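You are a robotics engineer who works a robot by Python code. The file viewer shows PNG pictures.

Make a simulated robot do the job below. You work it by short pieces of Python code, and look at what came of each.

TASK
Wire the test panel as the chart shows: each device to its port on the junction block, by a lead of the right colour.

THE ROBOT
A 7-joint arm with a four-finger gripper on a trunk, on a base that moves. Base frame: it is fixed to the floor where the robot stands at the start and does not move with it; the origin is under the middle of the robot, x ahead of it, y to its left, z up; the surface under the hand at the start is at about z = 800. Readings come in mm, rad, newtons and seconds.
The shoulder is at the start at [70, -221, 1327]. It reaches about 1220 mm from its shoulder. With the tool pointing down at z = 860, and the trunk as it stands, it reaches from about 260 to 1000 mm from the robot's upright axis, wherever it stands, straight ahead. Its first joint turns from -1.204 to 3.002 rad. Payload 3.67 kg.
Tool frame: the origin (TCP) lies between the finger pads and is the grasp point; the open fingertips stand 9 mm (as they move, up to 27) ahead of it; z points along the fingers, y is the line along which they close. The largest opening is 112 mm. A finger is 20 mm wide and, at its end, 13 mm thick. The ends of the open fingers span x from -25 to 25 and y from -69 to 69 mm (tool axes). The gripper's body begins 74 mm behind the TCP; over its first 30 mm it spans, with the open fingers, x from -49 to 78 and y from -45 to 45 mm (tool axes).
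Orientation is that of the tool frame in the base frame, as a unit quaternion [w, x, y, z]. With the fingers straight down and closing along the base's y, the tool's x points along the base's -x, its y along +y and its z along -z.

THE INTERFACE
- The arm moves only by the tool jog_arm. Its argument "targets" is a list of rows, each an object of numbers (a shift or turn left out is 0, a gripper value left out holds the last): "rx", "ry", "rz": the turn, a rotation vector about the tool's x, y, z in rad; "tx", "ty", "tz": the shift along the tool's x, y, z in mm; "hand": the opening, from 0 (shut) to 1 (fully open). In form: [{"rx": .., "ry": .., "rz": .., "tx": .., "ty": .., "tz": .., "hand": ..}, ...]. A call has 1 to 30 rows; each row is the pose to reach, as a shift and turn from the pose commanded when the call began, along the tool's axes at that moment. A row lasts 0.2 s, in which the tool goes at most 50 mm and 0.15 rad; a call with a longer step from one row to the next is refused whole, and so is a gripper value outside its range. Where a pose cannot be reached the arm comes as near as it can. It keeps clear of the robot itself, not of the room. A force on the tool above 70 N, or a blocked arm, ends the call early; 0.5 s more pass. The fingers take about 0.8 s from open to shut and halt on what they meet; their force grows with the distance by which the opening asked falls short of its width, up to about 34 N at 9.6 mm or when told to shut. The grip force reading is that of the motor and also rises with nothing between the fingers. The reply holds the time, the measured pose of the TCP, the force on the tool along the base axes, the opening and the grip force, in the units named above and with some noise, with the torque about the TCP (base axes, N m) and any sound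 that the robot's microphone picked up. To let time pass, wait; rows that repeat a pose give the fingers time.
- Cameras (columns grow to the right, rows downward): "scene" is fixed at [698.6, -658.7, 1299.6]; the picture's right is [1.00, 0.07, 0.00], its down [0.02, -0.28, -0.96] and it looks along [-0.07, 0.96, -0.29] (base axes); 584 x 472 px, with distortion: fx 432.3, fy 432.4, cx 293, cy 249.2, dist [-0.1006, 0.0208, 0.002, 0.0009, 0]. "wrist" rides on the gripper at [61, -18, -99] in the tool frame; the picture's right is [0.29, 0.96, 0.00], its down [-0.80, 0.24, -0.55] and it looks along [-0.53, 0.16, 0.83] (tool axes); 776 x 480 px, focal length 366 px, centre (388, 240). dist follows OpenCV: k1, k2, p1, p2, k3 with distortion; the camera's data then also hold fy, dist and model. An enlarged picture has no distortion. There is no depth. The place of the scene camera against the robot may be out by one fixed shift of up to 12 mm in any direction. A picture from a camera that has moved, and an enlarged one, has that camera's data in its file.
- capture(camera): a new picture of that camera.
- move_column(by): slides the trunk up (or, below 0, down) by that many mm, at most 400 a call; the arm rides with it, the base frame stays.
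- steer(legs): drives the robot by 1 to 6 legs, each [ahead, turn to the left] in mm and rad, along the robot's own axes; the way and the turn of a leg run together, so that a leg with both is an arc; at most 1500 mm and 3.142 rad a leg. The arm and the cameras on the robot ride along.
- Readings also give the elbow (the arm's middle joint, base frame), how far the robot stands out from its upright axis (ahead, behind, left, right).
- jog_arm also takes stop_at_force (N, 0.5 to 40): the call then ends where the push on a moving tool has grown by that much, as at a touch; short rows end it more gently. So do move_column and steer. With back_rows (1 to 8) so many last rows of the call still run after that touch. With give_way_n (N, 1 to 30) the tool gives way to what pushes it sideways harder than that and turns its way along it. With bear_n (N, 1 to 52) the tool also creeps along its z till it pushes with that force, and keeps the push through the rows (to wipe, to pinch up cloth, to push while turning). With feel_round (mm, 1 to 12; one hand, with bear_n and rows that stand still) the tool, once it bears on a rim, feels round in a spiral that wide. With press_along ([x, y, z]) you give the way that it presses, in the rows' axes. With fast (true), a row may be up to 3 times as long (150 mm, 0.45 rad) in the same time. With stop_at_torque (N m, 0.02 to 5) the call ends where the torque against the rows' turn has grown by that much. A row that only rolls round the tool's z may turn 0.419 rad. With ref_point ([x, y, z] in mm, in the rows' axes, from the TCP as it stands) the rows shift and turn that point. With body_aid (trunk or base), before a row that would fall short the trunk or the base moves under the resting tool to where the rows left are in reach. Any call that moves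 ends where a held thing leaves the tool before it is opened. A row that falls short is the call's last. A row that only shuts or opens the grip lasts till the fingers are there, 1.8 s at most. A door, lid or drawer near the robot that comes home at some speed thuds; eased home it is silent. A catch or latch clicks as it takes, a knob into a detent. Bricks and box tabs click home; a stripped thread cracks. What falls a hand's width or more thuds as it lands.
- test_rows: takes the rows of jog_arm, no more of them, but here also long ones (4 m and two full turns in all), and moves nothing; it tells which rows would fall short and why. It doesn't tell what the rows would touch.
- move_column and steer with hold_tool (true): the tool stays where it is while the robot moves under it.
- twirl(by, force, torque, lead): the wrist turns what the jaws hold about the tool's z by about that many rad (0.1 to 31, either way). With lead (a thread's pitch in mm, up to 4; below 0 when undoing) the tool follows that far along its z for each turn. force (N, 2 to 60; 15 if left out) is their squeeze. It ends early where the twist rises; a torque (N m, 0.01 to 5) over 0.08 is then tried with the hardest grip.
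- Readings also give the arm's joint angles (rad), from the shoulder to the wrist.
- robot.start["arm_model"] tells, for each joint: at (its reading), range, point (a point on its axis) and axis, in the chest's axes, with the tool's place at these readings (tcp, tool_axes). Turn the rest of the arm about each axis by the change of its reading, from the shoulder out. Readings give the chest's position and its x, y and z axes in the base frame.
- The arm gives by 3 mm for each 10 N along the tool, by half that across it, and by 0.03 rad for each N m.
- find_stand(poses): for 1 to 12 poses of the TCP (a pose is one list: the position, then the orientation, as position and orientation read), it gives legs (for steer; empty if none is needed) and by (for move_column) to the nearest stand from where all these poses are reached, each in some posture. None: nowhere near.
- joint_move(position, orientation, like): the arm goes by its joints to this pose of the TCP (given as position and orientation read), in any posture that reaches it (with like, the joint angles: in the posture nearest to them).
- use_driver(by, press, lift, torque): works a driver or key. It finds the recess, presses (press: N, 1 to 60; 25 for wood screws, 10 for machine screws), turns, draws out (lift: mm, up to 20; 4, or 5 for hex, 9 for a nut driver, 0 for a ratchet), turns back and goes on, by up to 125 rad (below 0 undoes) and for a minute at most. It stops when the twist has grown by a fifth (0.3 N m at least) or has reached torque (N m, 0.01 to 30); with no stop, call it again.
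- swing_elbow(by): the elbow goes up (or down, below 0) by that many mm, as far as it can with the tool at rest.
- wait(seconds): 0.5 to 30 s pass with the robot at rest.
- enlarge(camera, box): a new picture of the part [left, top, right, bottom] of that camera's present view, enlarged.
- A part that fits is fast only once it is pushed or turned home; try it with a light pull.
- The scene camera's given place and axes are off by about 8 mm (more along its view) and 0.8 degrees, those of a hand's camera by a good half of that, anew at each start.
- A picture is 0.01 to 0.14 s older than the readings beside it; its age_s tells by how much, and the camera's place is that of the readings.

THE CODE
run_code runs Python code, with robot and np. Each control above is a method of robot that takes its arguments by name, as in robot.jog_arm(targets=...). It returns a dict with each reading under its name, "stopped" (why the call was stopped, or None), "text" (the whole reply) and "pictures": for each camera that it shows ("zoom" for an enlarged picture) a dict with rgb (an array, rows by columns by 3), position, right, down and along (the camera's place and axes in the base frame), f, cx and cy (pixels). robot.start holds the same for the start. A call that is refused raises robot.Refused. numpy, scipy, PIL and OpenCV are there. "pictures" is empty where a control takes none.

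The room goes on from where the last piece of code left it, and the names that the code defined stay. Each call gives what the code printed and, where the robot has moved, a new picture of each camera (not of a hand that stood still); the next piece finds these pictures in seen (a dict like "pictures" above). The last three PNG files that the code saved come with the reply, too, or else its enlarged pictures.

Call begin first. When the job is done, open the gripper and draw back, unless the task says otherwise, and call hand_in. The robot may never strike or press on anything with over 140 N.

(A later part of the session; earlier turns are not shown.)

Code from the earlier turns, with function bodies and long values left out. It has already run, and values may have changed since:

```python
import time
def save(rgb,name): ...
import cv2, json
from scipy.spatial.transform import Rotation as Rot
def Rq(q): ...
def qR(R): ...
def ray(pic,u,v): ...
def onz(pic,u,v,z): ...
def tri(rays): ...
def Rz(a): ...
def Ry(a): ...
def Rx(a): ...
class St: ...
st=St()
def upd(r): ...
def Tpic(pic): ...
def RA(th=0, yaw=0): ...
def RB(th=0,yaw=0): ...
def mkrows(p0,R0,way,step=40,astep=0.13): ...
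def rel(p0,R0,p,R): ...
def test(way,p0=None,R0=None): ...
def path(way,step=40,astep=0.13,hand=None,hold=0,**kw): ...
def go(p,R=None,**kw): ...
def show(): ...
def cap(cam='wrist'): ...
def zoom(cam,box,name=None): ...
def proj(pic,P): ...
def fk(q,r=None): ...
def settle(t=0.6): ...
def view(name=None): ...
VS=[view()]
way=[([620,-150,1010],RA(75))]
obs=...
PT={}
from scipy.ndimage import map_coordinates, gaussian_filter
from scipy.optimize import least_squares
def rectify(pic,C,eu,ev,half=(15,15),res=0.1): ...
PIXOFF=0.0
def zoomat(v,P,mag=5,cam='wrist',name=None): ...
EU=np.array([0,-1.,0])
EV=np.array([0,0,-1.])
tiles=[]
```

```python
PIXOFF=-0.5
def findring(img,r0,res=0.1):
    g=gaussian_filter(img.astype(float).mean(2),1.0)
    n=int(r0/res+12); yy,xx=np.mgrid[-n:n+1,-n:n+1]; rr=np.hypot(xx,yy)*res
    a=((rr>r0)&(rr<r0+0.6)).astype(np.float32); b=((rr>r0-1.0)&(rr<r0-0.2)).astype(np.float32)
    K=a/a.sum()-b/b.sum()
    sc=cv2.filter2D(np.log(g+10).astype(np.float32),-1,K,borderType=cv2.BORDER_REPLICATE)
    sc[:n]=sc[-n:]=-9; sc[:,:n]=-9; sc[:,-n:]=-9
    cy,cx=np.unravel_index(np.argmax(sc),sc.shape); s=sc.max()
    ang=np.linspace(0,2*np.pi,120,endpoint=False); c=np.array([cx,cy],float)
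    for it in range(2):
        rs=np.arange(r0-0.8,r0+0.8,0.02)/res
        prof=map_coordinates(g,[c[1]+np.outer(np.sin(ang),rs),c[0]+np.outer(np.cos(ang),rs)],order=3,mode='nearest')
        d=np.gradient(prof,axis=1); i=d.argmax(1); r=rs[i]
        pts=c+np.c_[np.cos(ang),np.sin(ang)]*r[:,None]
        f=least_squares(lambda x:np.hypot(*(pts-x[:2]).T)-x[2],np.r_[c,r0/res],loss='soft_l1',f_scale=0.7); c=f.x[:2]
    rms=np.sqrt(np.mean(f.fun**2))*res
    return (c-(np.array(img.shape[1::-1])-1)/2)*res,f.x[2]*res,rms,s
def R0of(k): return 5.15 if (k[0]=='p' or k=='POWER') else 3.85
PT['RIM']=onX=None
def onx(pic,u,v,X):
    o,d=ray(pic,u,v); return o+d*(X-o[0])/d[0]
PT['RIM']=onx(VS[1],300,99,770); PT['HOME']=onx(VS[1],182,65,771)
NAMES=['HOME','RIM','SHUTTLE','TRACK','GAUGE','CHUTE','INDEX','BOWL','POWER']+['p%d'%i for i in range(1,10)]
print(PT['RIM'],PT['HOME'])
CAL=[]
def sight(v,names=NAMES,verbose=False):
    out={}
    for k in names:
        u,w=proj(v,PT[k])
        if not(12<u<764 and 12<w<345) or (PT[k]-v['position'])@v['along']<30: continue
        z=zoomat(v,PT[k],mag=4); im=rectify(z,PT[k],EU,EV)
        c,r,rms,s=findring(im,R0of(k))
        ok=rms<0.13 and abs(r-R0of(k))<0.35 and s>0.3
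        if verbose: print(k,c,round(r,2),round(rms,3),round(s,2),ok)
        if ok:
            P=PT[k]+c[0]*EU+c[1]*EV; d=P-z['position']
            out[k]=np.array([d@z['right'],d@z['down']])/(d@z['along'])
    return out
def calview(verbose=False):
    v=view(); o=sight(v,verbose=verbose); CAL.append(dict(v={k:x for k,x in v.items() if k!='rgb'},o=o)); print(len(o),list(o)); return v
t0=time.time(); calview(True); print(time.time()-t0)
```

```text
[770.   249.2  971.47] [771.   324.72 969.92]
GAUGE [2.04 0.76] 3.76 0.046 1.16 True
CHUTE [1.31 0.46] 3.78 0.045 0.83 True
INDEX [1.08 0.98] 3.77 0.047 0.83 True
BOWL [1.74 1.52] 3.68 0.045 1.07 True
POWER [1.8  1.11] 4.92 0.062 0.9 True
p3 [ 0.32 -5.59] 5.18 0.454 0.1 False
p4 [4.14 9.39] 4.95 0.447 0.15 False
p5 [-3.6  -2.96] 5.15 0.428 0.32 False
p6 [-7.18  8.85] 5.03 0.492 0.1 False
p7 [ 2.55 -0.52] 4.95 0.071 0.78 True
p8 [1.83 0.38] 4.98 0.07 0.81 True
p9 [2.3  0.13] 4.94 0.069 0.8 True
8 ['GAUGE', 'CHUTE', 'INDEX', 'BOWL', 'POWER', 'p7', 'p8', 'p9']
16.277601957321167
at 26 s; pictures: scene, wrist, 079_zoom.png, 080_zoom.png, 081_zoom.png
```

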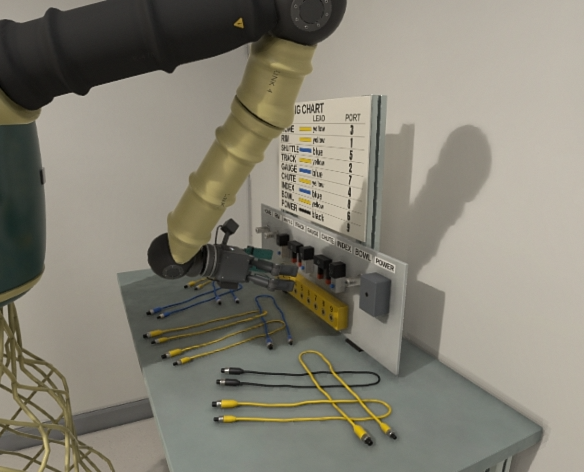

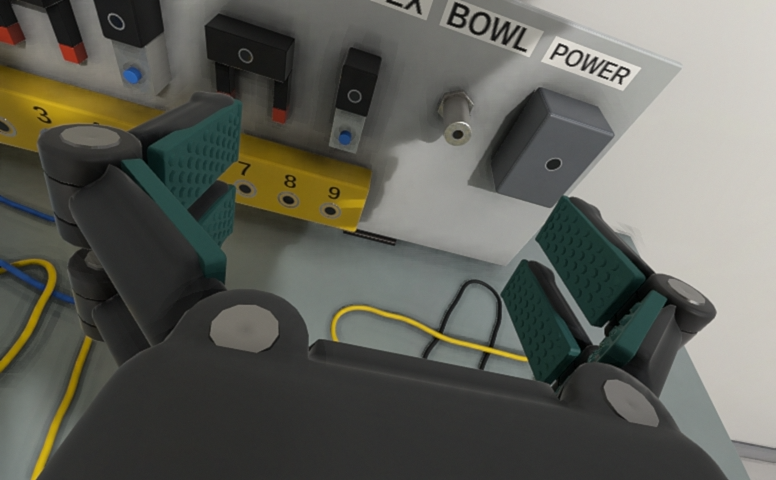

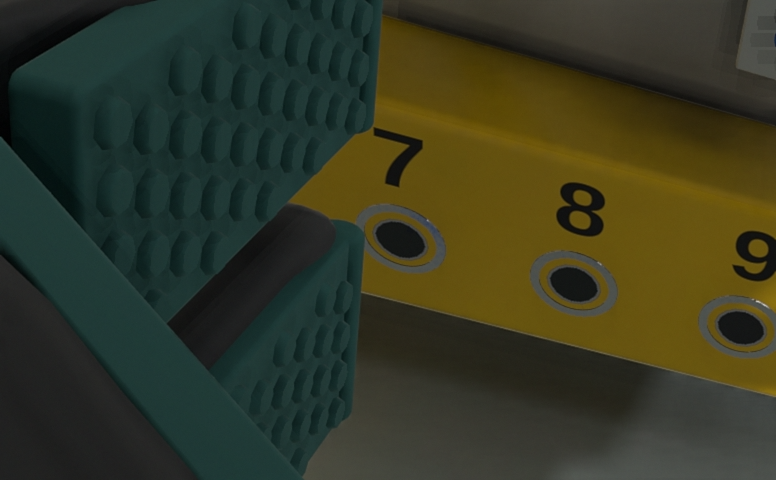

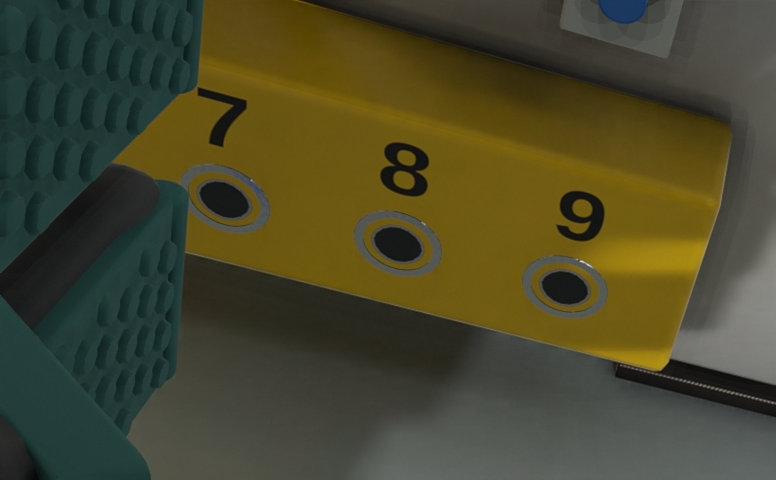

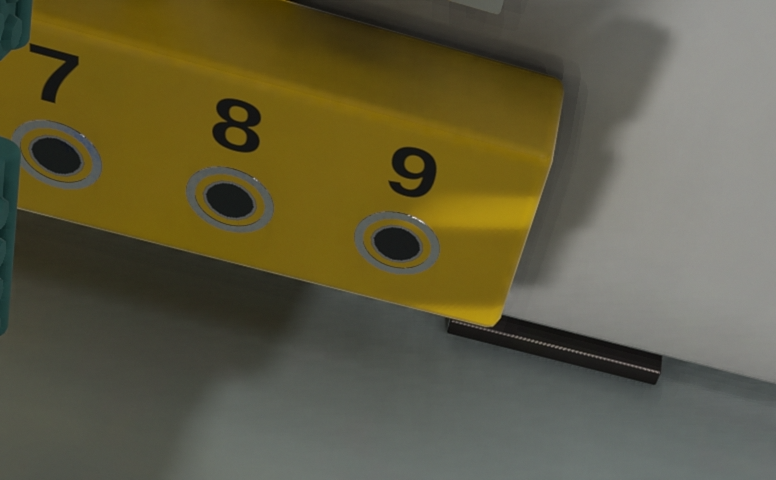

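```python
def view(name=None,t=1.5):
    settle(t); v=cap(); v['tp']=st.p.copy(); v['tR']=st.R.copy()
    if name: save(v['rgb'],name)
    return v
def R0of(k): return 5.0 if (k[0]=='p' or k=='POWER') else 3.8
def safe(way,**kw):
    t=test(way)
    if 'every row is in reach' not in t['text']:
        print('NOT REACHABLE',t['text']); return False
    r=path(way,**kw); return not r['stopped']
def blank(): save(np.zeros((8,8,3)),'a.png')
CAL=[]
calview()
for p,R in [([680,-200,990],RA(70,-20)),([680,-60,930],RA(60,0)),([660,40,980],RA(75,0)@Rz(-0.7)),([680,130,920],RA(60,15)),([680,270,1000],RA(80,15))]:
    if safe([(p,R)]): show(); calview()
blank()
```

```text
8 ['GAUGE', 'CHUTE', 'INDEX', 'BOWL', 'POWER', 'p7', 'p8', 'p9']
p [ 679.55 -200.78  988.3 ] z [ 0.88 -0.32 -0.34] x [ 0.33 -0.12  0.94] F [ 1.1  -0.29  0.3 ] gap 112.0 gf 0.1 q [1.88 0.44 0.53 2.25 0.28 1.67 2.58] t 28.1
3 ['INDEX', 'BOWL', 'POWER']
p [679.33 -58.97 931.3 ] z [ 0.87 -0.   -0.5 ] x [0.5  0.   0.87] F [-0.12  0.19  0.9 ] gap 112.0 gf 0.0 q [1.81 0.28 0.59 2.17 0.22 1.4  2.48] t 30.8
7 ['p2', 'p3', 'p4', 'p6', 'p7', 'p8', 'p9']
p [658.63  38.78 979.6 ] z [ 0.97 -0.   -0.26] x [0.2  0.64 0.74] F [ 0.67  0.77 -0.5 ] gap 112.0 gf 0.0 q [ 1.9  -0.11  0.53  2.15  0.37  1.66  2.08] t 33.9
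9 ['GAUGE', 'CHUTE', 'p2', 'p4', 'p5', 'p6', 'p7', 'p8', 'p9']
p [677.93 129.6  920.6 ] z [ 0.83  0.22 -0.5 ] x [0.49 0.13 0.86] F [ 0.01  0.22 -0.4 ] gap 112.0 gf 0.0 q [1.75 0.06 0.73 2.01 0.24 1.29 2.36] t 37.0
4 ['p1', 'p2', 'p3', 'p4']
p [680.95 271.84 999.  ] z [ 0.95  0.26 -0.17] x [0.17 0.04 0.98] F [-0.87  0.5  -0.4 ] gap 112.0 gf 0.0 q [ 1.72 -0.17  0.82  1.85  0.16  1.56  2.37] t 40.0
4 ['HOME', 'RIM', 'TRACK', 'p1']
at 42 s; pictures: scene, wrist, a.png
```

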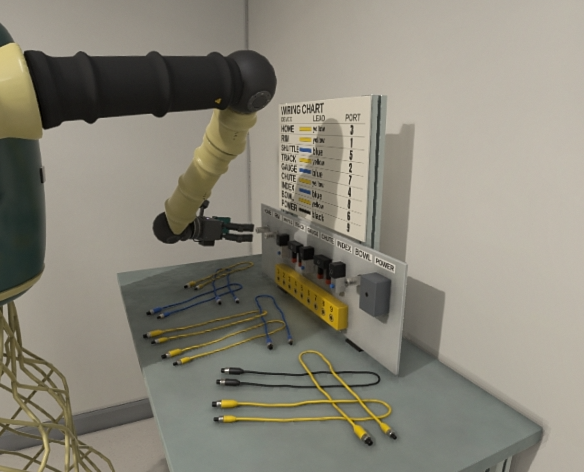

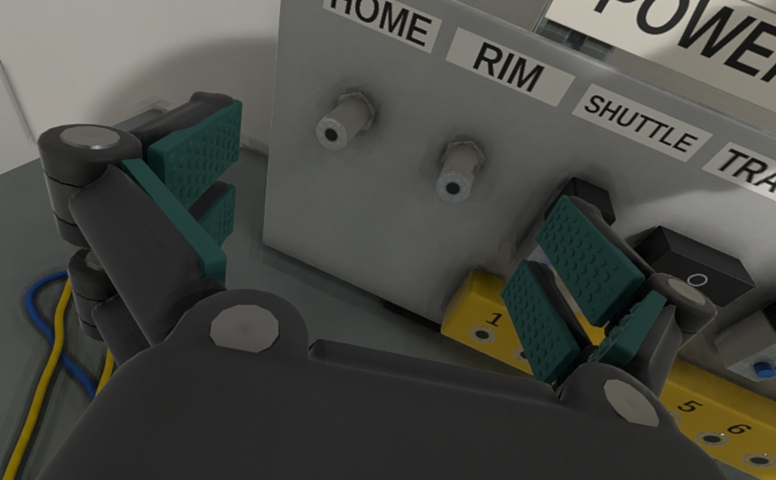

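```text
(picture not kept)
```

```python
for p,R in [([640,200,1000],RA(70,0)@Rz(-0.9)),([660,130,1010],RA(65,25)@Rz(0.2)),([690,110,980],RA(80,-15)),([660,-20,1010],RA(70,-30)),([690,-100,1000],RA(70,15)@Rz(-0.3)),([660,-170,980],RA(70,0)@Rz(-0.9)),([670,-60,920],RA(45,20))]:
    if safe([(p,R)]): show(); calview()
blank()
```

```text
p [ 640.33  199.69 1001.3 ] z [ 0.94 -0.   -0.34] x [0.21 0.78 0.58] F [ 0.9  -0.64 -0.1 ] gap 112.0 gf 0.1 q [ 1.87 -0.22  0.8   1.99  0.59  1.62  1.66] t 43.5
11 ['RIM', 'SHUTTLE', 'TRACK', 'GAUGE', 'CHUTE', 'p1', 'p2', 'p3', 'p4', 'p5', 'p6']
p [ 660.42  129.08 1010.8 ] z [ 0.82  0.39 -0.42] x [ 0.46 -0.01  0.89] F [-0.23  0.6   0.  ] gap 112.0 gf 0.0 q [1.71 0.3  0.92 2.17 0.06 1.25 2.27] t 47.1
9 ['HOME', 'RIM', 'SHUTTLE', 'TRACK', 'GAUGE', 'p1', 'p2', 'p3', 'p4']
p [691.48 109.07 980.6 ] z [ 0.95 -0.25 -0.17] x [ 0.17 -0.05  0.98] F [ 0.97 -0.33  0.1 ] gap 112.0 gf 0.2 q [1.53 0.05 0.95 1.9  0.25 1.98 2.31] t 50.2
11 ['TRACK', 'GAUGE', 'CHUTE', 'INDEX', 'BOWL', 'p2', 'p3', 'p4', 'p5', 'p6', 'p7']
p [ 661.35  -18.91 1013.4 ] z [ 0.81 -0.46 -0.35] x [ 0.3  -0.17  0.94] F [ 0.42 -0.47 -1.  ] gap 112.0 gf 0.1 q [1.6  0.22 0.95 2.06 0.53 2.01 2.48] t 53.0
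9 ['CHUTE', 'INDEX', 'BOWL', 'POWER', 'p2', 'p6', 'p7', 'p8', 'p9']
p [689.53 -98.11 997.8 ] z [ 0.91  0.24 -0.34] x [0.24 0.37 0.9 ] F [-0.35  0.2   1.2 ] gap 112.0 gf 0.0 q [ 1.91  0.35  0.39  2.23 -0.21  1.34  2.26] t 56.7
9 ['CHUTE', 'INDEX', 'p2', 'p3', 'p4', 'p6', 'p7', 'p8', 'p9']
p [ 661.12 -169.7   980.8 ] z [ 0.94 -0.   -0.34] x [0.21 0.78 0.58] F [-0.05  0.72  0.6 ] gap 112.0 gf 0.1 q [1.93 0.18 0.23 2.27 0.01 1.54 1.95] t 59.6
4 ['INDEX', 'POWER', 'p8', 'p9']
p [668.99 -60.27 919.4 ] z [ 0.66  0.23 -0.71] x [0.67 0.25 0.7 ] F [-0.23  0.6  -1.2 ] gap 112.0 gf 0.1 q [1.85 0.38 0.54 2.15 0.15 0.91 2.24] t 62.8
2 ['p7', 'p9']
at 64 s; pictures: scene, wrist, a.png
```

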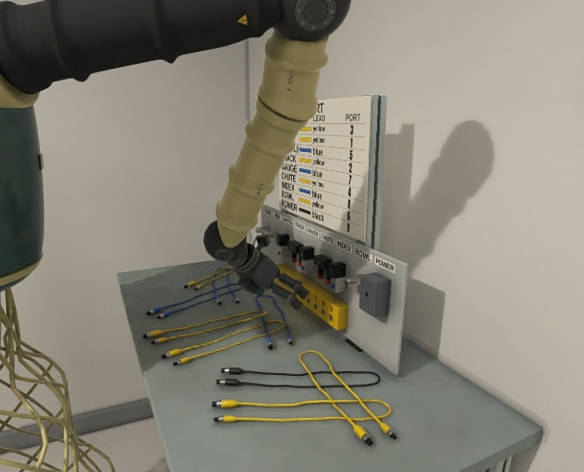

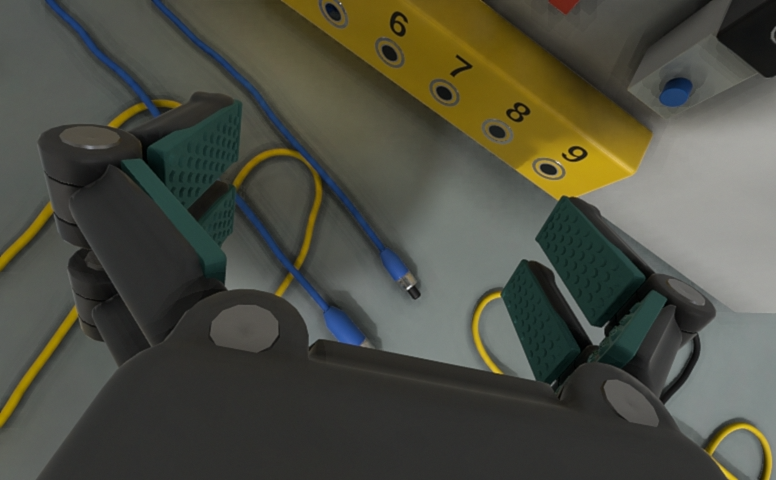

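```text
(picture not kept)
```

```python
def camR(v): return np.c_[v['right'],v['down'],v['along']]
rel0=[(c['v']['tR'].T@(c['v']['position']-c['v']['tp']),c['v']['tR'].T@camR(c['v'])) for c in CAL]
CP0=np.mean([a for a,b in rel0],0); CR0=Rot.from_matrix([b for a,b in rel0]).mean().as_matrix()
print(CP0,np.std([a for a,b in rel0],0),CR0.round(4).tolist())
print(np.array([Rot.from_matrix(CR0.T@b).as_rotvec()*1000 for a,b in rel0]).std(0))
def ba(CAL,sp=0.15,sr=0.0008,fitf=True):
    n=len(CAL)
    def unpack(x): return x[:3],x[3:6],x[6],x[7:7+54].reshape(18,3),x[61:].reshape(n,6)
    def res(x):
        dp,dr,s,P,E=unpack(x); out=[]
        for c,e in zip(CAL,E):
            v=c['v']; Rc=Rot.from_matrix(camR(v)).as_matrix(); Rt=Rc@CR0.T
            Re=Rot.from_rotvec(e[3:]*1e-3).as_matrix()
            pos=v['tp']+e[:3]+Re@Rt@(CP0+dp); Rc=Re@Rc@Rot.from_rotvec(dr*1e-3).as_matrix()
            for k,o in c['o'].items():
                d=Rc.T@(P[NAMES.index(k)]-pos); out+=list((d[:2]/d[2]*(1+s*1e-3)-o)/0.0003)
            out+=list(e[:3]/sp)+list(e[3:]*1e-3/sr)
        out.append(s/(10 if fitf else 1e-3))
        return np.array(out)
    x0=np.r_[np.zeros(7),np.array([PT[k] for k in NAMES]).ravel(),np.zeros(6*n)]
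    f=least_squares(res,x0,loss='soft_l1',f_scale=2); cov=np.linalg.inv(f.jac.T@f.jac); sd=np.sqrt(np.diag(cov))
    dp,dr,s,P,E=unpack(f.x)
    print('dp',dp,sd[:3],'dr',dr,sd[3:6],'s',s,sd[6],'rms',np.sqrt(np.mean(f.fun**2)))
    for i,k in enumerate(NAMES): print(k,P[i],sd[7+3*i:10+3*i])
    print(E)
    return dp,dr,s,P
dp,dr,s,P=ba(CAL)
```

```text
[ 60.81 -18.09 -98.69] [1.13 0.89 0.94] [[0.2879, -0.7972, -0.5307], [0.9577, 0.2401, 0.1589], [0.0007, -0.554, 0.8325]]
[0.97 1.59 1.51]
dp [  3.43  -3.23 -12.02] [0.27 0.21 0.38] dr [-4.14  0.87  0.27] [0.72 0.74 0.57] s 1.1624693581965122 1.0757398438585732 rms 1.4251082909359094
HOME [760.39 327.25 974.27] [0.51 0.32 0.31]
RIM [760.19 252.44 974.33] [0.41 0.24 0.23]
SHUTTLE [767.93 177.39 974.44] [0.38 0.23 0.22]
TRACK [775.75 102.2  974.45] [0.38 0.22 0.22]
GAUGE [767.36  27.12 974.64] [0.37 0.21 0.23]
CHUTE [774.87 -47.82 974.81] [0.38 0.21 0.23]
INDEX [ 766.54 -122.67  974.98] [0.39 0.19 0.24]
BOWL [ 758.13 -197.37  975.22] [0.43 0.22 0.26]
POWER [ 757.92 -272.19  975.27] [0.5  0.32 0.3 ]
p1 [770.   179.11 859.35] [0.4  0.25 0.29]
p2 [769.8  140.99 859.42] [0.38 0.24 0.27]
p3 [769.64 102.96 859.51] [0.37 0.23 0.26]
p4 [769.51  64.93 859.63] [0.37 0.23 0.25]
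p5 [769.28  26.95 859.66] [0.42 0.27 0.33]
p6 [769.17 -11.04 859.76] [0.37 0.22 0.26]
p7 [768.88 -48.96 859.9 ] [0.37 0.21 0.27]
p8 [768.84 -86.97 859.95] [0.39 0.21 0.3 ]
p9 [ 768.65 -124.93  860.04] [0.4  0.21 0.32]
[[ 0.03 -0.33 -0.89 -0.62  1.63 -1.06]
 [ 0.09 -0.08  0.37  0.47 -0.65 -0.81]
 [-0.52 -0.56 -0.02 -0.84  0.6  -0.37]
 [-0.13  0.05  0.77 -0.6  -0.61  0.93]
 [ 0.34  0.92 -0.03  0.85 -0.32  0.82]
 [-0.19 -0.31  0.14 -1.44  0.38 -1.81]
 [ 0.05 -0.2  -0.02 -0.9  -1.01 -0.24]
 [-0.06 -0.1  -0.41  0.25  0.44 -0.71]
 [ 0.22  0.63  1.27  0.52 -0.6   0.62]
 [ 0.4   0.93 -0.89  0.35 -1.27  1.82]
 [ 0.41  0.34  1.14  0.04 -0.43  1.09]
 [-0.78  0.15 -0.1   0.36  1.69  0.74]
 [-0.21 -0.27 -0.45 -0.06  1.28 -0.73]]
at 64 s; pictures: none, as the robot has not moved
```

```python
for c,(a,b) in zip(CAL,rel0):
    v=c['v']; Rt=Rot.from_matrix(camR(v)).as_matrix()@CR0.T
    print(a, (v['position']-Rt@CP0)-v['tp'], Rot.from_matrix(Rt@v['tR'].T).as_rotvec()*1000)
CAL2=[]
for c in CAL:
    v=dict(c['v']); Rt=Rot.from_matrix(camR(v)).as_matrix()@CR0.T; v['tp']=v['position']-Rt@CP0; CAL2.append(dict(v=v,o=c['o']))
dp,dr,s,P=ba(CAL2)
```

```text
[ 60.14 -17.95 -97.22] [ 1.17 -0.09 -1.11] [ 0.98  0.81 -0.49]
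[ 61.15 -18.73 -98.88] [0.08 0.5  0.39] [-1.54  0.99  0.22]
[ 60.07 -17.82 -98.65] [-0.19 -0.03 -0.63] [ 1.39 -1.05  1.73]
[ 61.76 -16.87 -98.07] [ 1.04 -0.15  1.21] [ 1.91 -0.16  0.75]
[ 61.3  -18.72 -97.63] [ 1.03  0.78 -0.06] [-0.94 -0.73 -0.56]
[ 60.94 -18.46 -99.46] [-0.81  0.14  0.26] [ 0.4   0.09 -0.55]
[ 58.78 -16.64 -98.44] [ 0.04 -2.39 -0.52] [1.78 2.5  0.07]
[ 60.97 -17.33 -99.08] [-0.02 -0.81  0.15] [-0.14  0.19  1.06]
[  62.8   -18.39 -100.23] [-0.98  0.64  2.27] [-0.58 -0.28  1.21]
[ 60.54 -20.28 -97.82] [ 1.37  1.24 -0.57] [-0.27  0.71 -5.42]
[ 62.29 -17.79 -99.01] [0.29 0.26 1.63] [ 0.81 -1.54 -0.23]
[  58.86  -18.22 -100.48] [-2.14 -1.6  -0.47] [-3.21  0.4   0.31]
[ 60.92 -17.96 -98.  ] [ 0.52  0.12 -0.43] [0.2  0.54 0.73]
dp [  4.04  -1.84 -11.64] [0.33 0.21 0.33] dr [-2.96 -0.27  1.15] [0.71 0.72 0.57] s 0.03932395978697494 1.0271960021547841 rms 1.4282115620733797
HOME [761.06 325.93 975.67] [0.48 0.36 0.36]
RIM [760.67 250.9  975.81] [0.36 0.25 0.32]
SHUTTLE [768.38 175.98 975.86] [0.32 0.22 0.32]
TRACK [776.06 101.09 975.92] [0.28 0.21 0.33]
GAUGE [767.78  26.25 975.95] [0.25 0.2  0.33]
CHUTE [775.43 -48.61 975.98] [0.25 0.2  0.33]
INDEX [ 767.13 -123.41  976.03] [0.28 0.19 0.33]
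BOWL [ 758.79 -198.15  976.08] [0.33 0.22 0.34]
POWER [ 758.37 -272.84  976.18] [0.43 0.33 0.38]
p1 [770.65 177.89 860.94] [0.32 0.22 0.36]
p2 [770.39 139.98 861.1 ] [0.29 0.21 0.36]
p3 [770.25 102.06 861.09] [0.27 0.21 0.35]
p4 [770.17  64.13 861.1 ] [0.26 0.21 0.34]
p5 [769.88  26.2  861.14] [0.33 0.25 0.39]
p6 [769.79 -11.73 861.14] [0.25 0.21 0.34]
p7 [769.49 -49.62 861.21] [0.26 0.2  0.34]
p8 [769.39 -87.51 861.22] [0.28 0.2  0.36]
p9 [ 769.27 -125.43  861.17] [0.3  0.21 0.37]
[[-0.9  -0.08  0.1  -0.16  0.83 -0.37]
 [ 0.36 -0.04  0.21  1.02 -0.57 -0.87]
 [-0.19 -0.19  0.74 -0.06 -0.4  -0.13]
 [-0.66 -0.48 -0.39 -0.5   0.91 -0.14]
 [-0.08  0.08  0.05 -0.    0.    0.24]
 [ 0.19 -1.11  0.56 -1.23 -0.84 -0.26]
 [ 0.05  0.46  0.32 -0.75 -2.73  0.57]
 [-0.01  0.29 -0.13  0.51  0.24  0.69]
 [ 1.85  0.01 -0.47  1.35  0.08  0.63]
 [-0.04  0.16 -0.12  0.3  -0.28  0.78]
 [ 0.11  0.07 -0.43 -0.63  0.26 -0.06]
 [ 0.86  1.01  0.    0.31 -0.61  1.11]
 [-0.58 -0.31 -0.13 -0.36  0.89 -0.98]]
at 64 s; pictures: none, as the robot has not moved
```

```python
for i,k in enumerate(NAMES): PT[k]=P[i]
def track(n,k='p6'):
    for i in range(n):
        v=cap(); z=zoomat(v,PT[k],mag=4); c,r,rms,s=findring(rectify(z,PT[k],EU,EV),R0of(k))
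        d=PT[k]+c[0]*EU+c[1]*EV-z['position']; o=np.array([d@z['right'],d@z['down']])/(d@z['along'])*np.linalg.norm(d)
        pf,Rf,_=fk(st.q)
        print(st.r['time'],'tcp',st.p,'fk',pf,'cam',z['position'],(z['along']*1000).round(1),'img mm',o,'c',c,'age',z['age_s'],st.r['chest position'])
        settle(0.5)
go([680,-20,930],RA(60)); track(8)
go([680,-18,930],RA(60)); track(4)
go([680,-16,930],RA(60)); track(3)
blank()
```

```text
65.6 tcp [680.67 -20.25 929.6 ] fk [681.16 -19.28 929.71] cam [ 626.96   -1.48 1033.5 ] [ 452.4 -160.8 -877.2] img mm [-10.43 -55.28] c [ 2.04 -3.77] age 0.112 [1.1, 0.6, 1356.5]
66.1 tcp [680.66 -20.47 929.4 ] fk [680.2  -19.88 928.1 ] cam [ 626.81   -1.74 1033.3 ] [ 453.9 -160.8 -876.5] img mm [-10.89 -55.29] c [ 1.76 -3.77] age 0.09 [1.2, 0.3, 1356.5]
66.6 tcp [680.74 -20.52 929.4 ] fk [681.06 -19.88 929.25] cam [ 626.84   -1.87 1033.3 ] [ 453.8 -160.8 -876.5] img mm [-11.05 -55.3 ] c [ 1.74 -3.76] age 0.101 [1.2, 0.3, 1356.5]
67.1 tcp [680.83 -20.57 929.4 ] fk [681.13 -19.88 929.25] cam [ 626.93   -1.92 1033.3 ] [ 453.8 -160.8 -876.5] img mm [-11.19 -55.27] c [ 1.66 -3.78] age 0.113 [1.2, 0.4, 1356.5]
67.6 tcp [680.83 -20.57 929.4 ] fk [681.11 -19.92 929.25] cam [ 626.93   -1.92 1033.3 ] [ 453.8 -160.8 -876.5] img mm [-11.18 -55.26] c [ 1.67 -3.75] age 0.091 [1.2, 0.4, 1356.5]
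68.1 tcp [680.83 -20.57 929.4 ] fk [681.11 -19.92 929.25] cam [ 626.84   -1.87 1033.3 ] [ 453.8 -160.8 -876.5] img mm [-11.15 -55.31] c [ 1.65 -3.68] age 0.102 [1.2, 0.4, 1356.5]
68.6 tcp [680.83 -20.57 929.4 ] fk [681.11 -19.92 929.25] cam [ 626.84   -1.87 1033.3 ] [ 453.8 -160.8 -876.5] img mm [-11.15 -55.31] c [ 1.66 -3.69] age 0.114 [1.2, 0.4, 1356.5]
69.1 tcp [680.83 -20.57 929.4 ] fk [681.11 -19.92 929.25] cam [ 626.84   -1.87 1033.3 ] [ 453.8 -160.8 -876.5] img mm [-11.16 -55.31] c [ 1.65 -3.68] age 0.092 [1.2, 0.4, 1356.5]
70.1 tcp [680.52 -17.51 930.5 ] fk [679.75 -17.23 928.93] cam [ 624.67    0.77 1031.8 ] [ 454.  -161.5 -876.3] img mm [ -9.43 -55.86] c [ 1.08 -0.04] age 0.108 [1.2, 0.6, 1356.5]
70.6 tcp [680.56 -17.64 930.5 ] fk [679.72 -17.28 928.93] cam [ 624.71    0.63 1031.8 ] [ 454.  -161.4 -876.3] img mm [ -9.04 -55.55] c [1.67 0.23] age 0.119 [1.2, 0.5, 1356.5]
71.1 tcp [680.56 -17.64 930.5 ] fk [679.72 -17.28 928.93] cam [ 624.66    0.54 1031.8 ] [ 453.9 -161.4 -876.3] img mm [ -9.03 -55.58] c [1.76 0.29] age 0.097 [1.2, 0.5, 1356.5]
71.6 tcp [680.51 -17.73 930.5 ] fk [679.67 -17.37 928.93] cam [ 624.75    0.49 1031.7 ] [ 453.9 -161.4 -876.3] img mm [ -9.05 -55.57] c [1.78 0.3 ] age 0.109 [1.2, 0.4, 1356.5]
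72.8 tcp [678.09 -14.72 929.9 ] fk [678.82 -14.53 929.51] cam [ 623.7     2.48 1032.8 ] [ 454.9 -157.9 -876.4] img mm [ -7.22 -56.19] c [ 0.57 -1.34] age 0.099 [1.2, 0.3, 1356.5]
73.3 tcp [678.42 -15.14 929.6 ] fk [679.99 -16.56 928.63] cam [ 623.95    2.11 1032.5 ] [ 454.9 -157.9 -876.4] img mm [ -6.99 -56.13] c [ 1.09 -1.49] age 0.11 [1.2, 0.4, 1356.5]
73.8 tcp [678.42 -15.14 929.5 ] fk [679.56 -16.56 928.02] cam [ 623.95    2.11 1032.4 ] [ 454.8 -158.  -876.4] img mm [ -6.86 -56.12] c [ 1.22 -1.43] age 0.088 [1.2, 0.4, 1356.5]
at 74 s; pictures: scene, wrist, a.png
```

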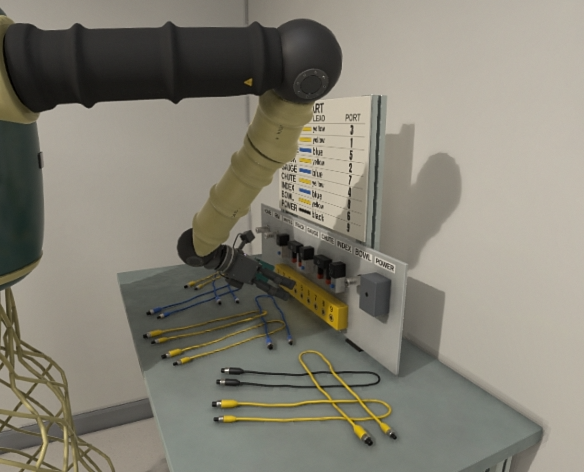

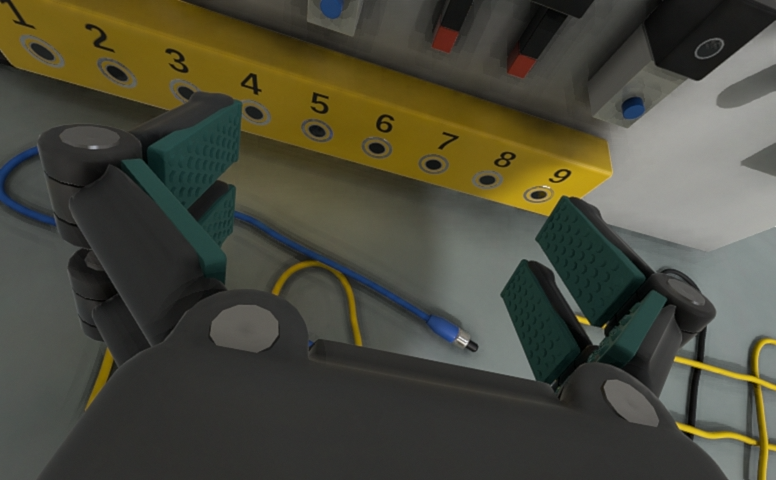

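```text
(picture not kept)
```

```python
CPt=CP0+np.array([3.7,-2.5,-11.8]); CRt=CR0@Rot.from_rotvec(np.array([-3.5,0.3,0.7])*1e-3).as_matrix()
st.cp=st.p.copy(); st.cR=st.R.copy(); st.n=1
def fuse(p,R,floor=0.15):
    st.n+=1; g=max(1/st.n,floor)
    st.cp=st.cp+g*(p-st.cp); st.cR=Rot.from_rotvec(g*Rot.from_matrix(R@st.cR.T).as_rotvec()).as_matrix()@st.cR
def resync(): st.cp=st.p.copy(); st.cR=st.R.copy(); st.n=1
def test(way):
    rows=mkrows(st.cp,st.cR,way,step=1e4,astep=1.5)
    return robot.test_rows(targets=[rel(st.cp,st.cR,p,R) for p,R in rows])
def path(way,step=40,astep=0.13,hand=None,hold=0,nofuse=False,**kw):
    rows=mkrows(st.cp,st.cR,way,step,astep); rows+= [rows[-1]]*hold
    while rows:
        n=len(rows); k=n if n<=30 else min(30,(n+1)//2 if n<=50 else 25)
        ch,rows=rows[:k],rows[k:]
        tg=[rel(st.cp,st.cR,p,R) for p,R in ch]
        if hand is not None:
            for t in tg: t['hand']=float(hand)
        r=upd(robot.jog_arm(targets=tg,**kw))
        st.cp,st.cR=ch[-1][0].copy(),Rot.from_matrix(ch[-1][1]).as_matrix()
        if r['stopped']:
            print('STOPPED',r['stopped']); resync(); return r
        if any(k in kw for k in ('bear_n','give_way_n')): resync(); continue
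        e=np.linalg.norm(st.p-st.cp); ea=np.linalg.norm(Rot.from_matrix(st.R@st.cR.T).as_rotvec())
        if (e>8 or ea>0.05) and not nofuse:
            print('SHORT',e,ea,r['text']); resync(); r['stopped']='short'; return r
    if not nofuse and np.linalg.norm(st.F)<2.5: fuse(st.p,st.R)
    return r
def go(p,R=None,**kw): return path([(p,R)],**kw)
def mv(d,**kw): return go(st.cp+np.array(d,float),**kw)
def hand(gap,n=1):
    return upd(robot.jog_arm(targets=[{'hand':float(np.clip(gap/112,0,1))}]*n))
def fixcam(pic,p=None,R=None):
    p=st.cp if p is None else p; R=st.cR if R is None else R
    q=dict(pic); Rc=R@CRt; q['position']=p+R@CPt; q['right'],q['down'],q['along']=Rc.T; q['tp']=p.copy(); q['tR']=R.copy(); return q
def view(name=None,t=0.8):
    if t: settle(t)
    v=cap(); Rt=Rot.from_matrix(camR(v)).as_matrix()@CR0.T
    if np.linalg.norm(st.F)<2.5 and t: fuse(v['position']-Rt@CP0,Rt,0.1)
    v=fixcam(v)
    if name: save(v['rgb'],name)
    return v
def wzoom(v,P,mag=4,name=None): return fixcam(zoomat(v,P,mag,name=name),v['tp'],v['tR'])
def topmap(v,C,half,res=1.0):
    return rectify(v,C,[0,-1,0],[-1,0,0],half=half,res=res)
TV=[]
for p in ([560,280,1050],[560,0,1050],[560,-280,1050]):
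    if safe([(p,RA(22))]): show(); print(st.cp); TV.append(view())
for v,n in zip(TV,'abc'): save(v['rgb'],n+'.png')
```

```text
p [ 560.83  279.19 1049.8 ] z [ 0.37 -0.   -0.93] x [0.93 0.   0.37] F [ 1.   -0.46  0.4 ] gap 112.0 gf 0.0 q [ 1.76 -0.07  1.22  1.87  1.28  1.32  2.  ] t 76.6
[ 560.42  279.59 1049.9 ]
p [ 560.66    0.08 1048.8 ] z [ 0.37 -0.   -0.93] x [0.93 0.   0.37] F [-0.3   0.29 -0.1 ] gap 112.0 gf 0.0 q [1.86 0.46 1.04 2.31 1.1  1.22 1.95] t 79.4
[ 560.16    0.02 1049.7 ]
p [ 560.04 -281.77 1051.  ] z [ 0.38  0.   -0.93] x [ 0.93 -0.01  0.38] F [-0.4   0.11 -0.3 ] gap 112.0 gf 0.0 q [2.04 1.14 0.75 2.42 1.   1.07 1.41] t 82.4
[ 560.01 -280.3  1050.17]
at 83 s; pictures: scene, wrist, a.png, b.png, c.png
```

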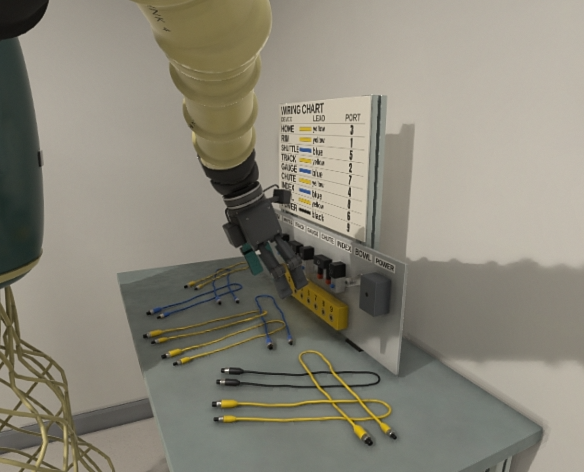

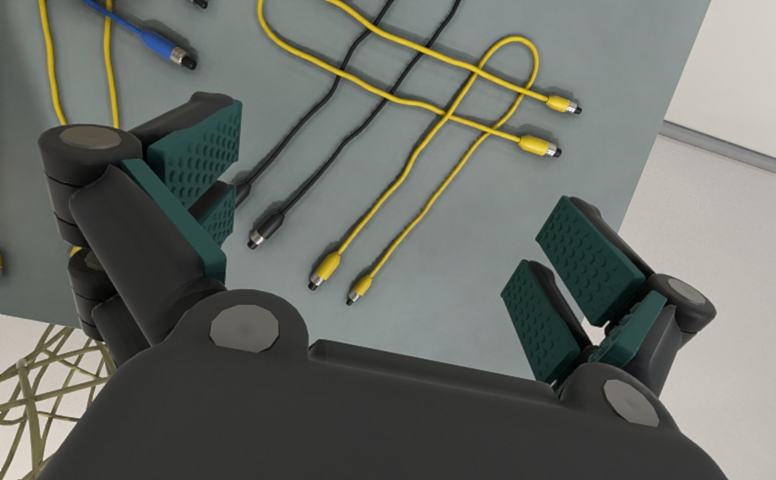

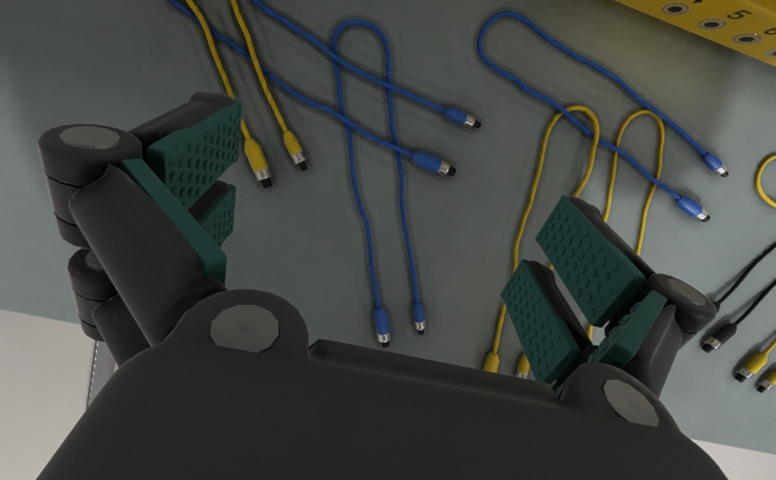

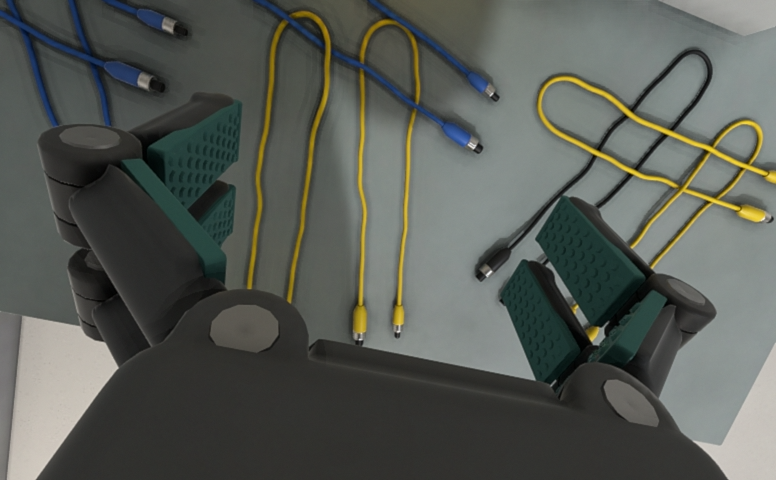

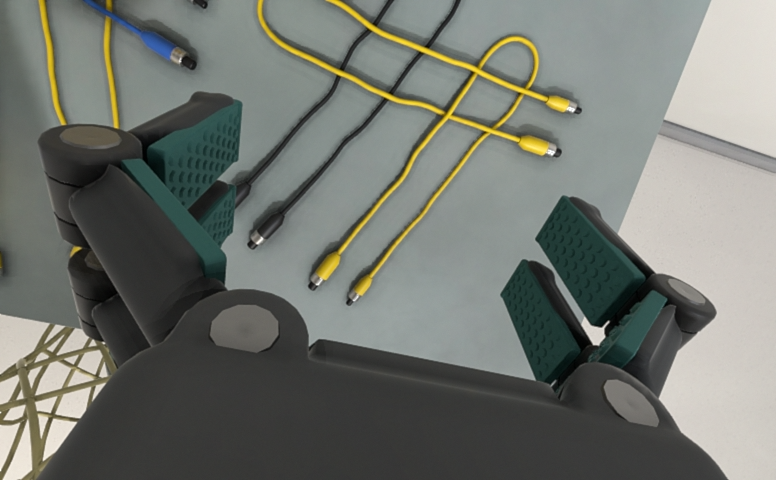

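```python
MASK=np.full((480,776),255,np.uint8)
cv2.fillPoly(MASK,[np.array([(30,480),(100,365),(62,330),(60,245),(33,140),(60,118),(135,122),(195,86),(246,95),(243,225),(232,283),(310,300),(318,332),(530,372),(495,292),(530,232),(565,190),(600,198),(660,268),(720,295),(720,335),(680,400),(738,480)])],0)
def mosaic(views,z=803,xr=(320,860),yr=(-560,560),res=1.0,grid=True):
    C=[(xr[0]+xr[1])/2,(yr[0]+yr[1])/2,z]; half=((yr[1]-yr[0])/2,(xr[1]-xr[0])/2)
    best=None
    for v in views:
        im=topmap(v,C,half,res); m=dict(v); 
        dt=cv2.distanceTransform(np.pad(MASK,1),cv2.DIST_L2,3)[1:-1,1:-1]
        m['rgb']=np.repeat(np.clip(dt*2,0,255).astype(np.uint8)[...,None],3,2); w=topmap(m,C,half,res)[...,0]
        if best is None: best,bw=im.copy(),w.copy()
        else:
            s=w>bw; best[s]=im[s]; bw[s]=w[s]
    best[bw==0]=0
    if grid:
        for x in range(int(np.ceil(xr[0]/50))*50,xr[1],50):
            r=int((xr[1]-x)/res); cv2.line(best,(0,r),(12,r),(255,0,0)); cv2.putText(best,str(x),(14,r+4),0,0.4,(255,0,0))
            for y in range(int(np.ceil(yr[0]/50))*50,yr[1],50): cv2.circle(best,(int((yr[1]-y)/res),r),1,(255,0,0),-1)
        for y in range(int(np.ceil(yr[0]/50))*50,yr[1],50):
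            c=int((yr[1]-y)/res); cv2.putText(best,str(y),(c-14,12),0,0.4,(255,0,0))
    return best
for p in ([640,-300,1050],[470,-130,1050],[470,130,1050],[620,400,1050],[620,130,1050]):
    if safe([(p,RA(25))]): TV.append(view())
save(mosaic(TV),'a.png')
```

```text
NOT REACHABLE would fall short: row 1 (row 1: joint 4 at its end (1 is at the shoulder); short by 82.0 mm and 0.0 rad; the last pose is in reach with the trunk moved by -350.0 mm; with body_aid the robot looks for a place from which the rows are in reach)
at 96 s; pictures: scene, wrist, a.png
```

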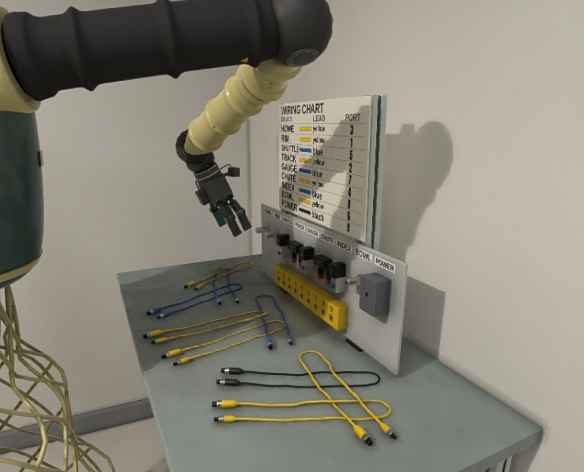

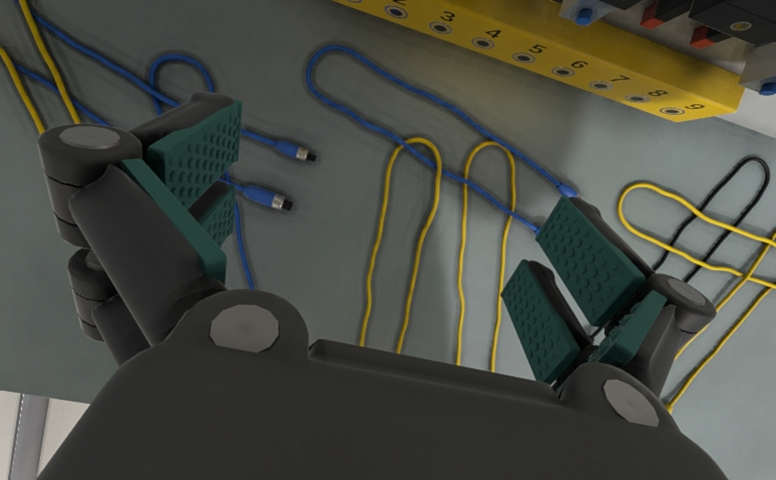

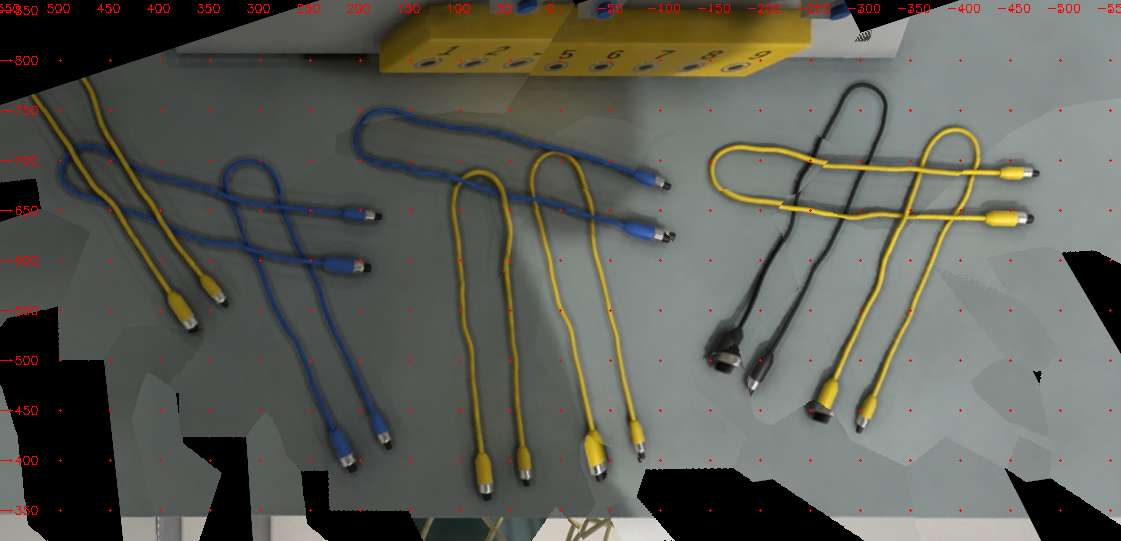

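```python
PV=[]
for p,R in (([640,215,900],RA(25)),([680,215,880],RA(0))):
    if safe([(p,R)]):
        v=view(); 
        zs=[wzoom(v,q,3) for q in ([595,215,807],[645,200,806])]; PV.append((v,zs))
def gridded(im,half,res,step=5,color=(255,0,0)):
    im=im.copy(); h,w=im.shape[:2]
    for u in np.arange(-(half[0]//step)*step,half[0]+1e-6,step):
        x=int(round(u/res+(w-1)/2)); cv2.line(im,(x,0),(x,8),color)
        if u%10==0: cv2.putText(im,'%d'%u,(x-8,20),0,0.4,color)
        for t in np.arange(-(half[1]//step)*step,half[1]+1e-6,step): cv2.circle(im,(x,int(round(t/res+(h-1)/2))),1,color,-1)
    return im
rows=[]
for v,zs in PV:
    rows.append(np.hstack([gridded(topmap(z,q,(35,15),0.12),(35,15),0.12) for z,q in zip(zs,([595,215,807],[645,200,806]))])); print(v['position'])
save(np.vstack(rows),'a.png')
```

```text
[ 651.81  235.74 1027.24]
[744.74 235.47 990.43]
at 100 s; pictures: scene, wrist, a.png
```

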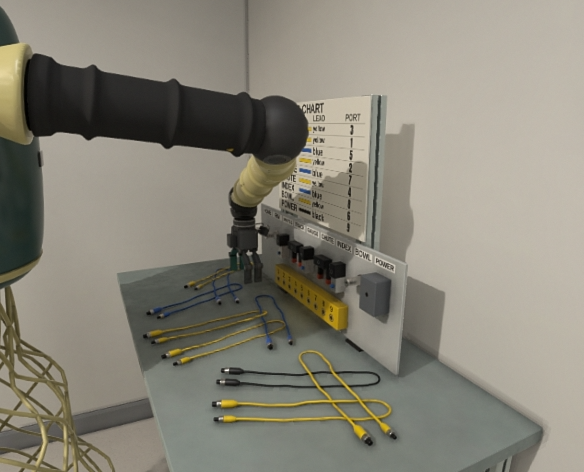

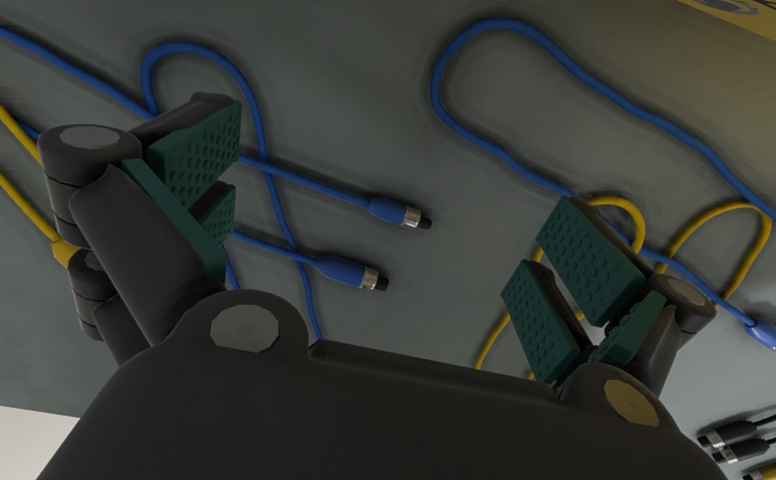

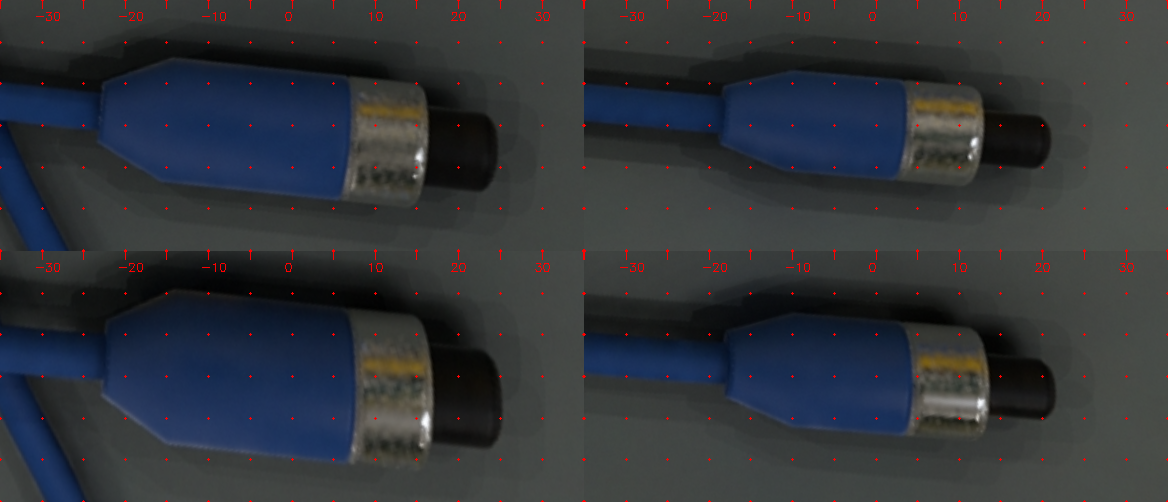

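```python
path([([600,215,900],RA(0)),([560,100,1000],RA(20))])
Sv=cap('scene'); SO={}
tiles=[]
for k in NAMES:
    z=zoomat(Sv,PT[k],mag=6,cam='scene'); 
    im=rectify(z,PT[k],EU,EV,half=(45,25),res=0.25); tiles.append(im)
    SO[k]=z
save(np.vstack([np.hstack(tiles[i:i+3]) for i in range(0,18,3)]),'a.png')
```

```text
at 102 s; pictures: scene, wrist, a.png
```

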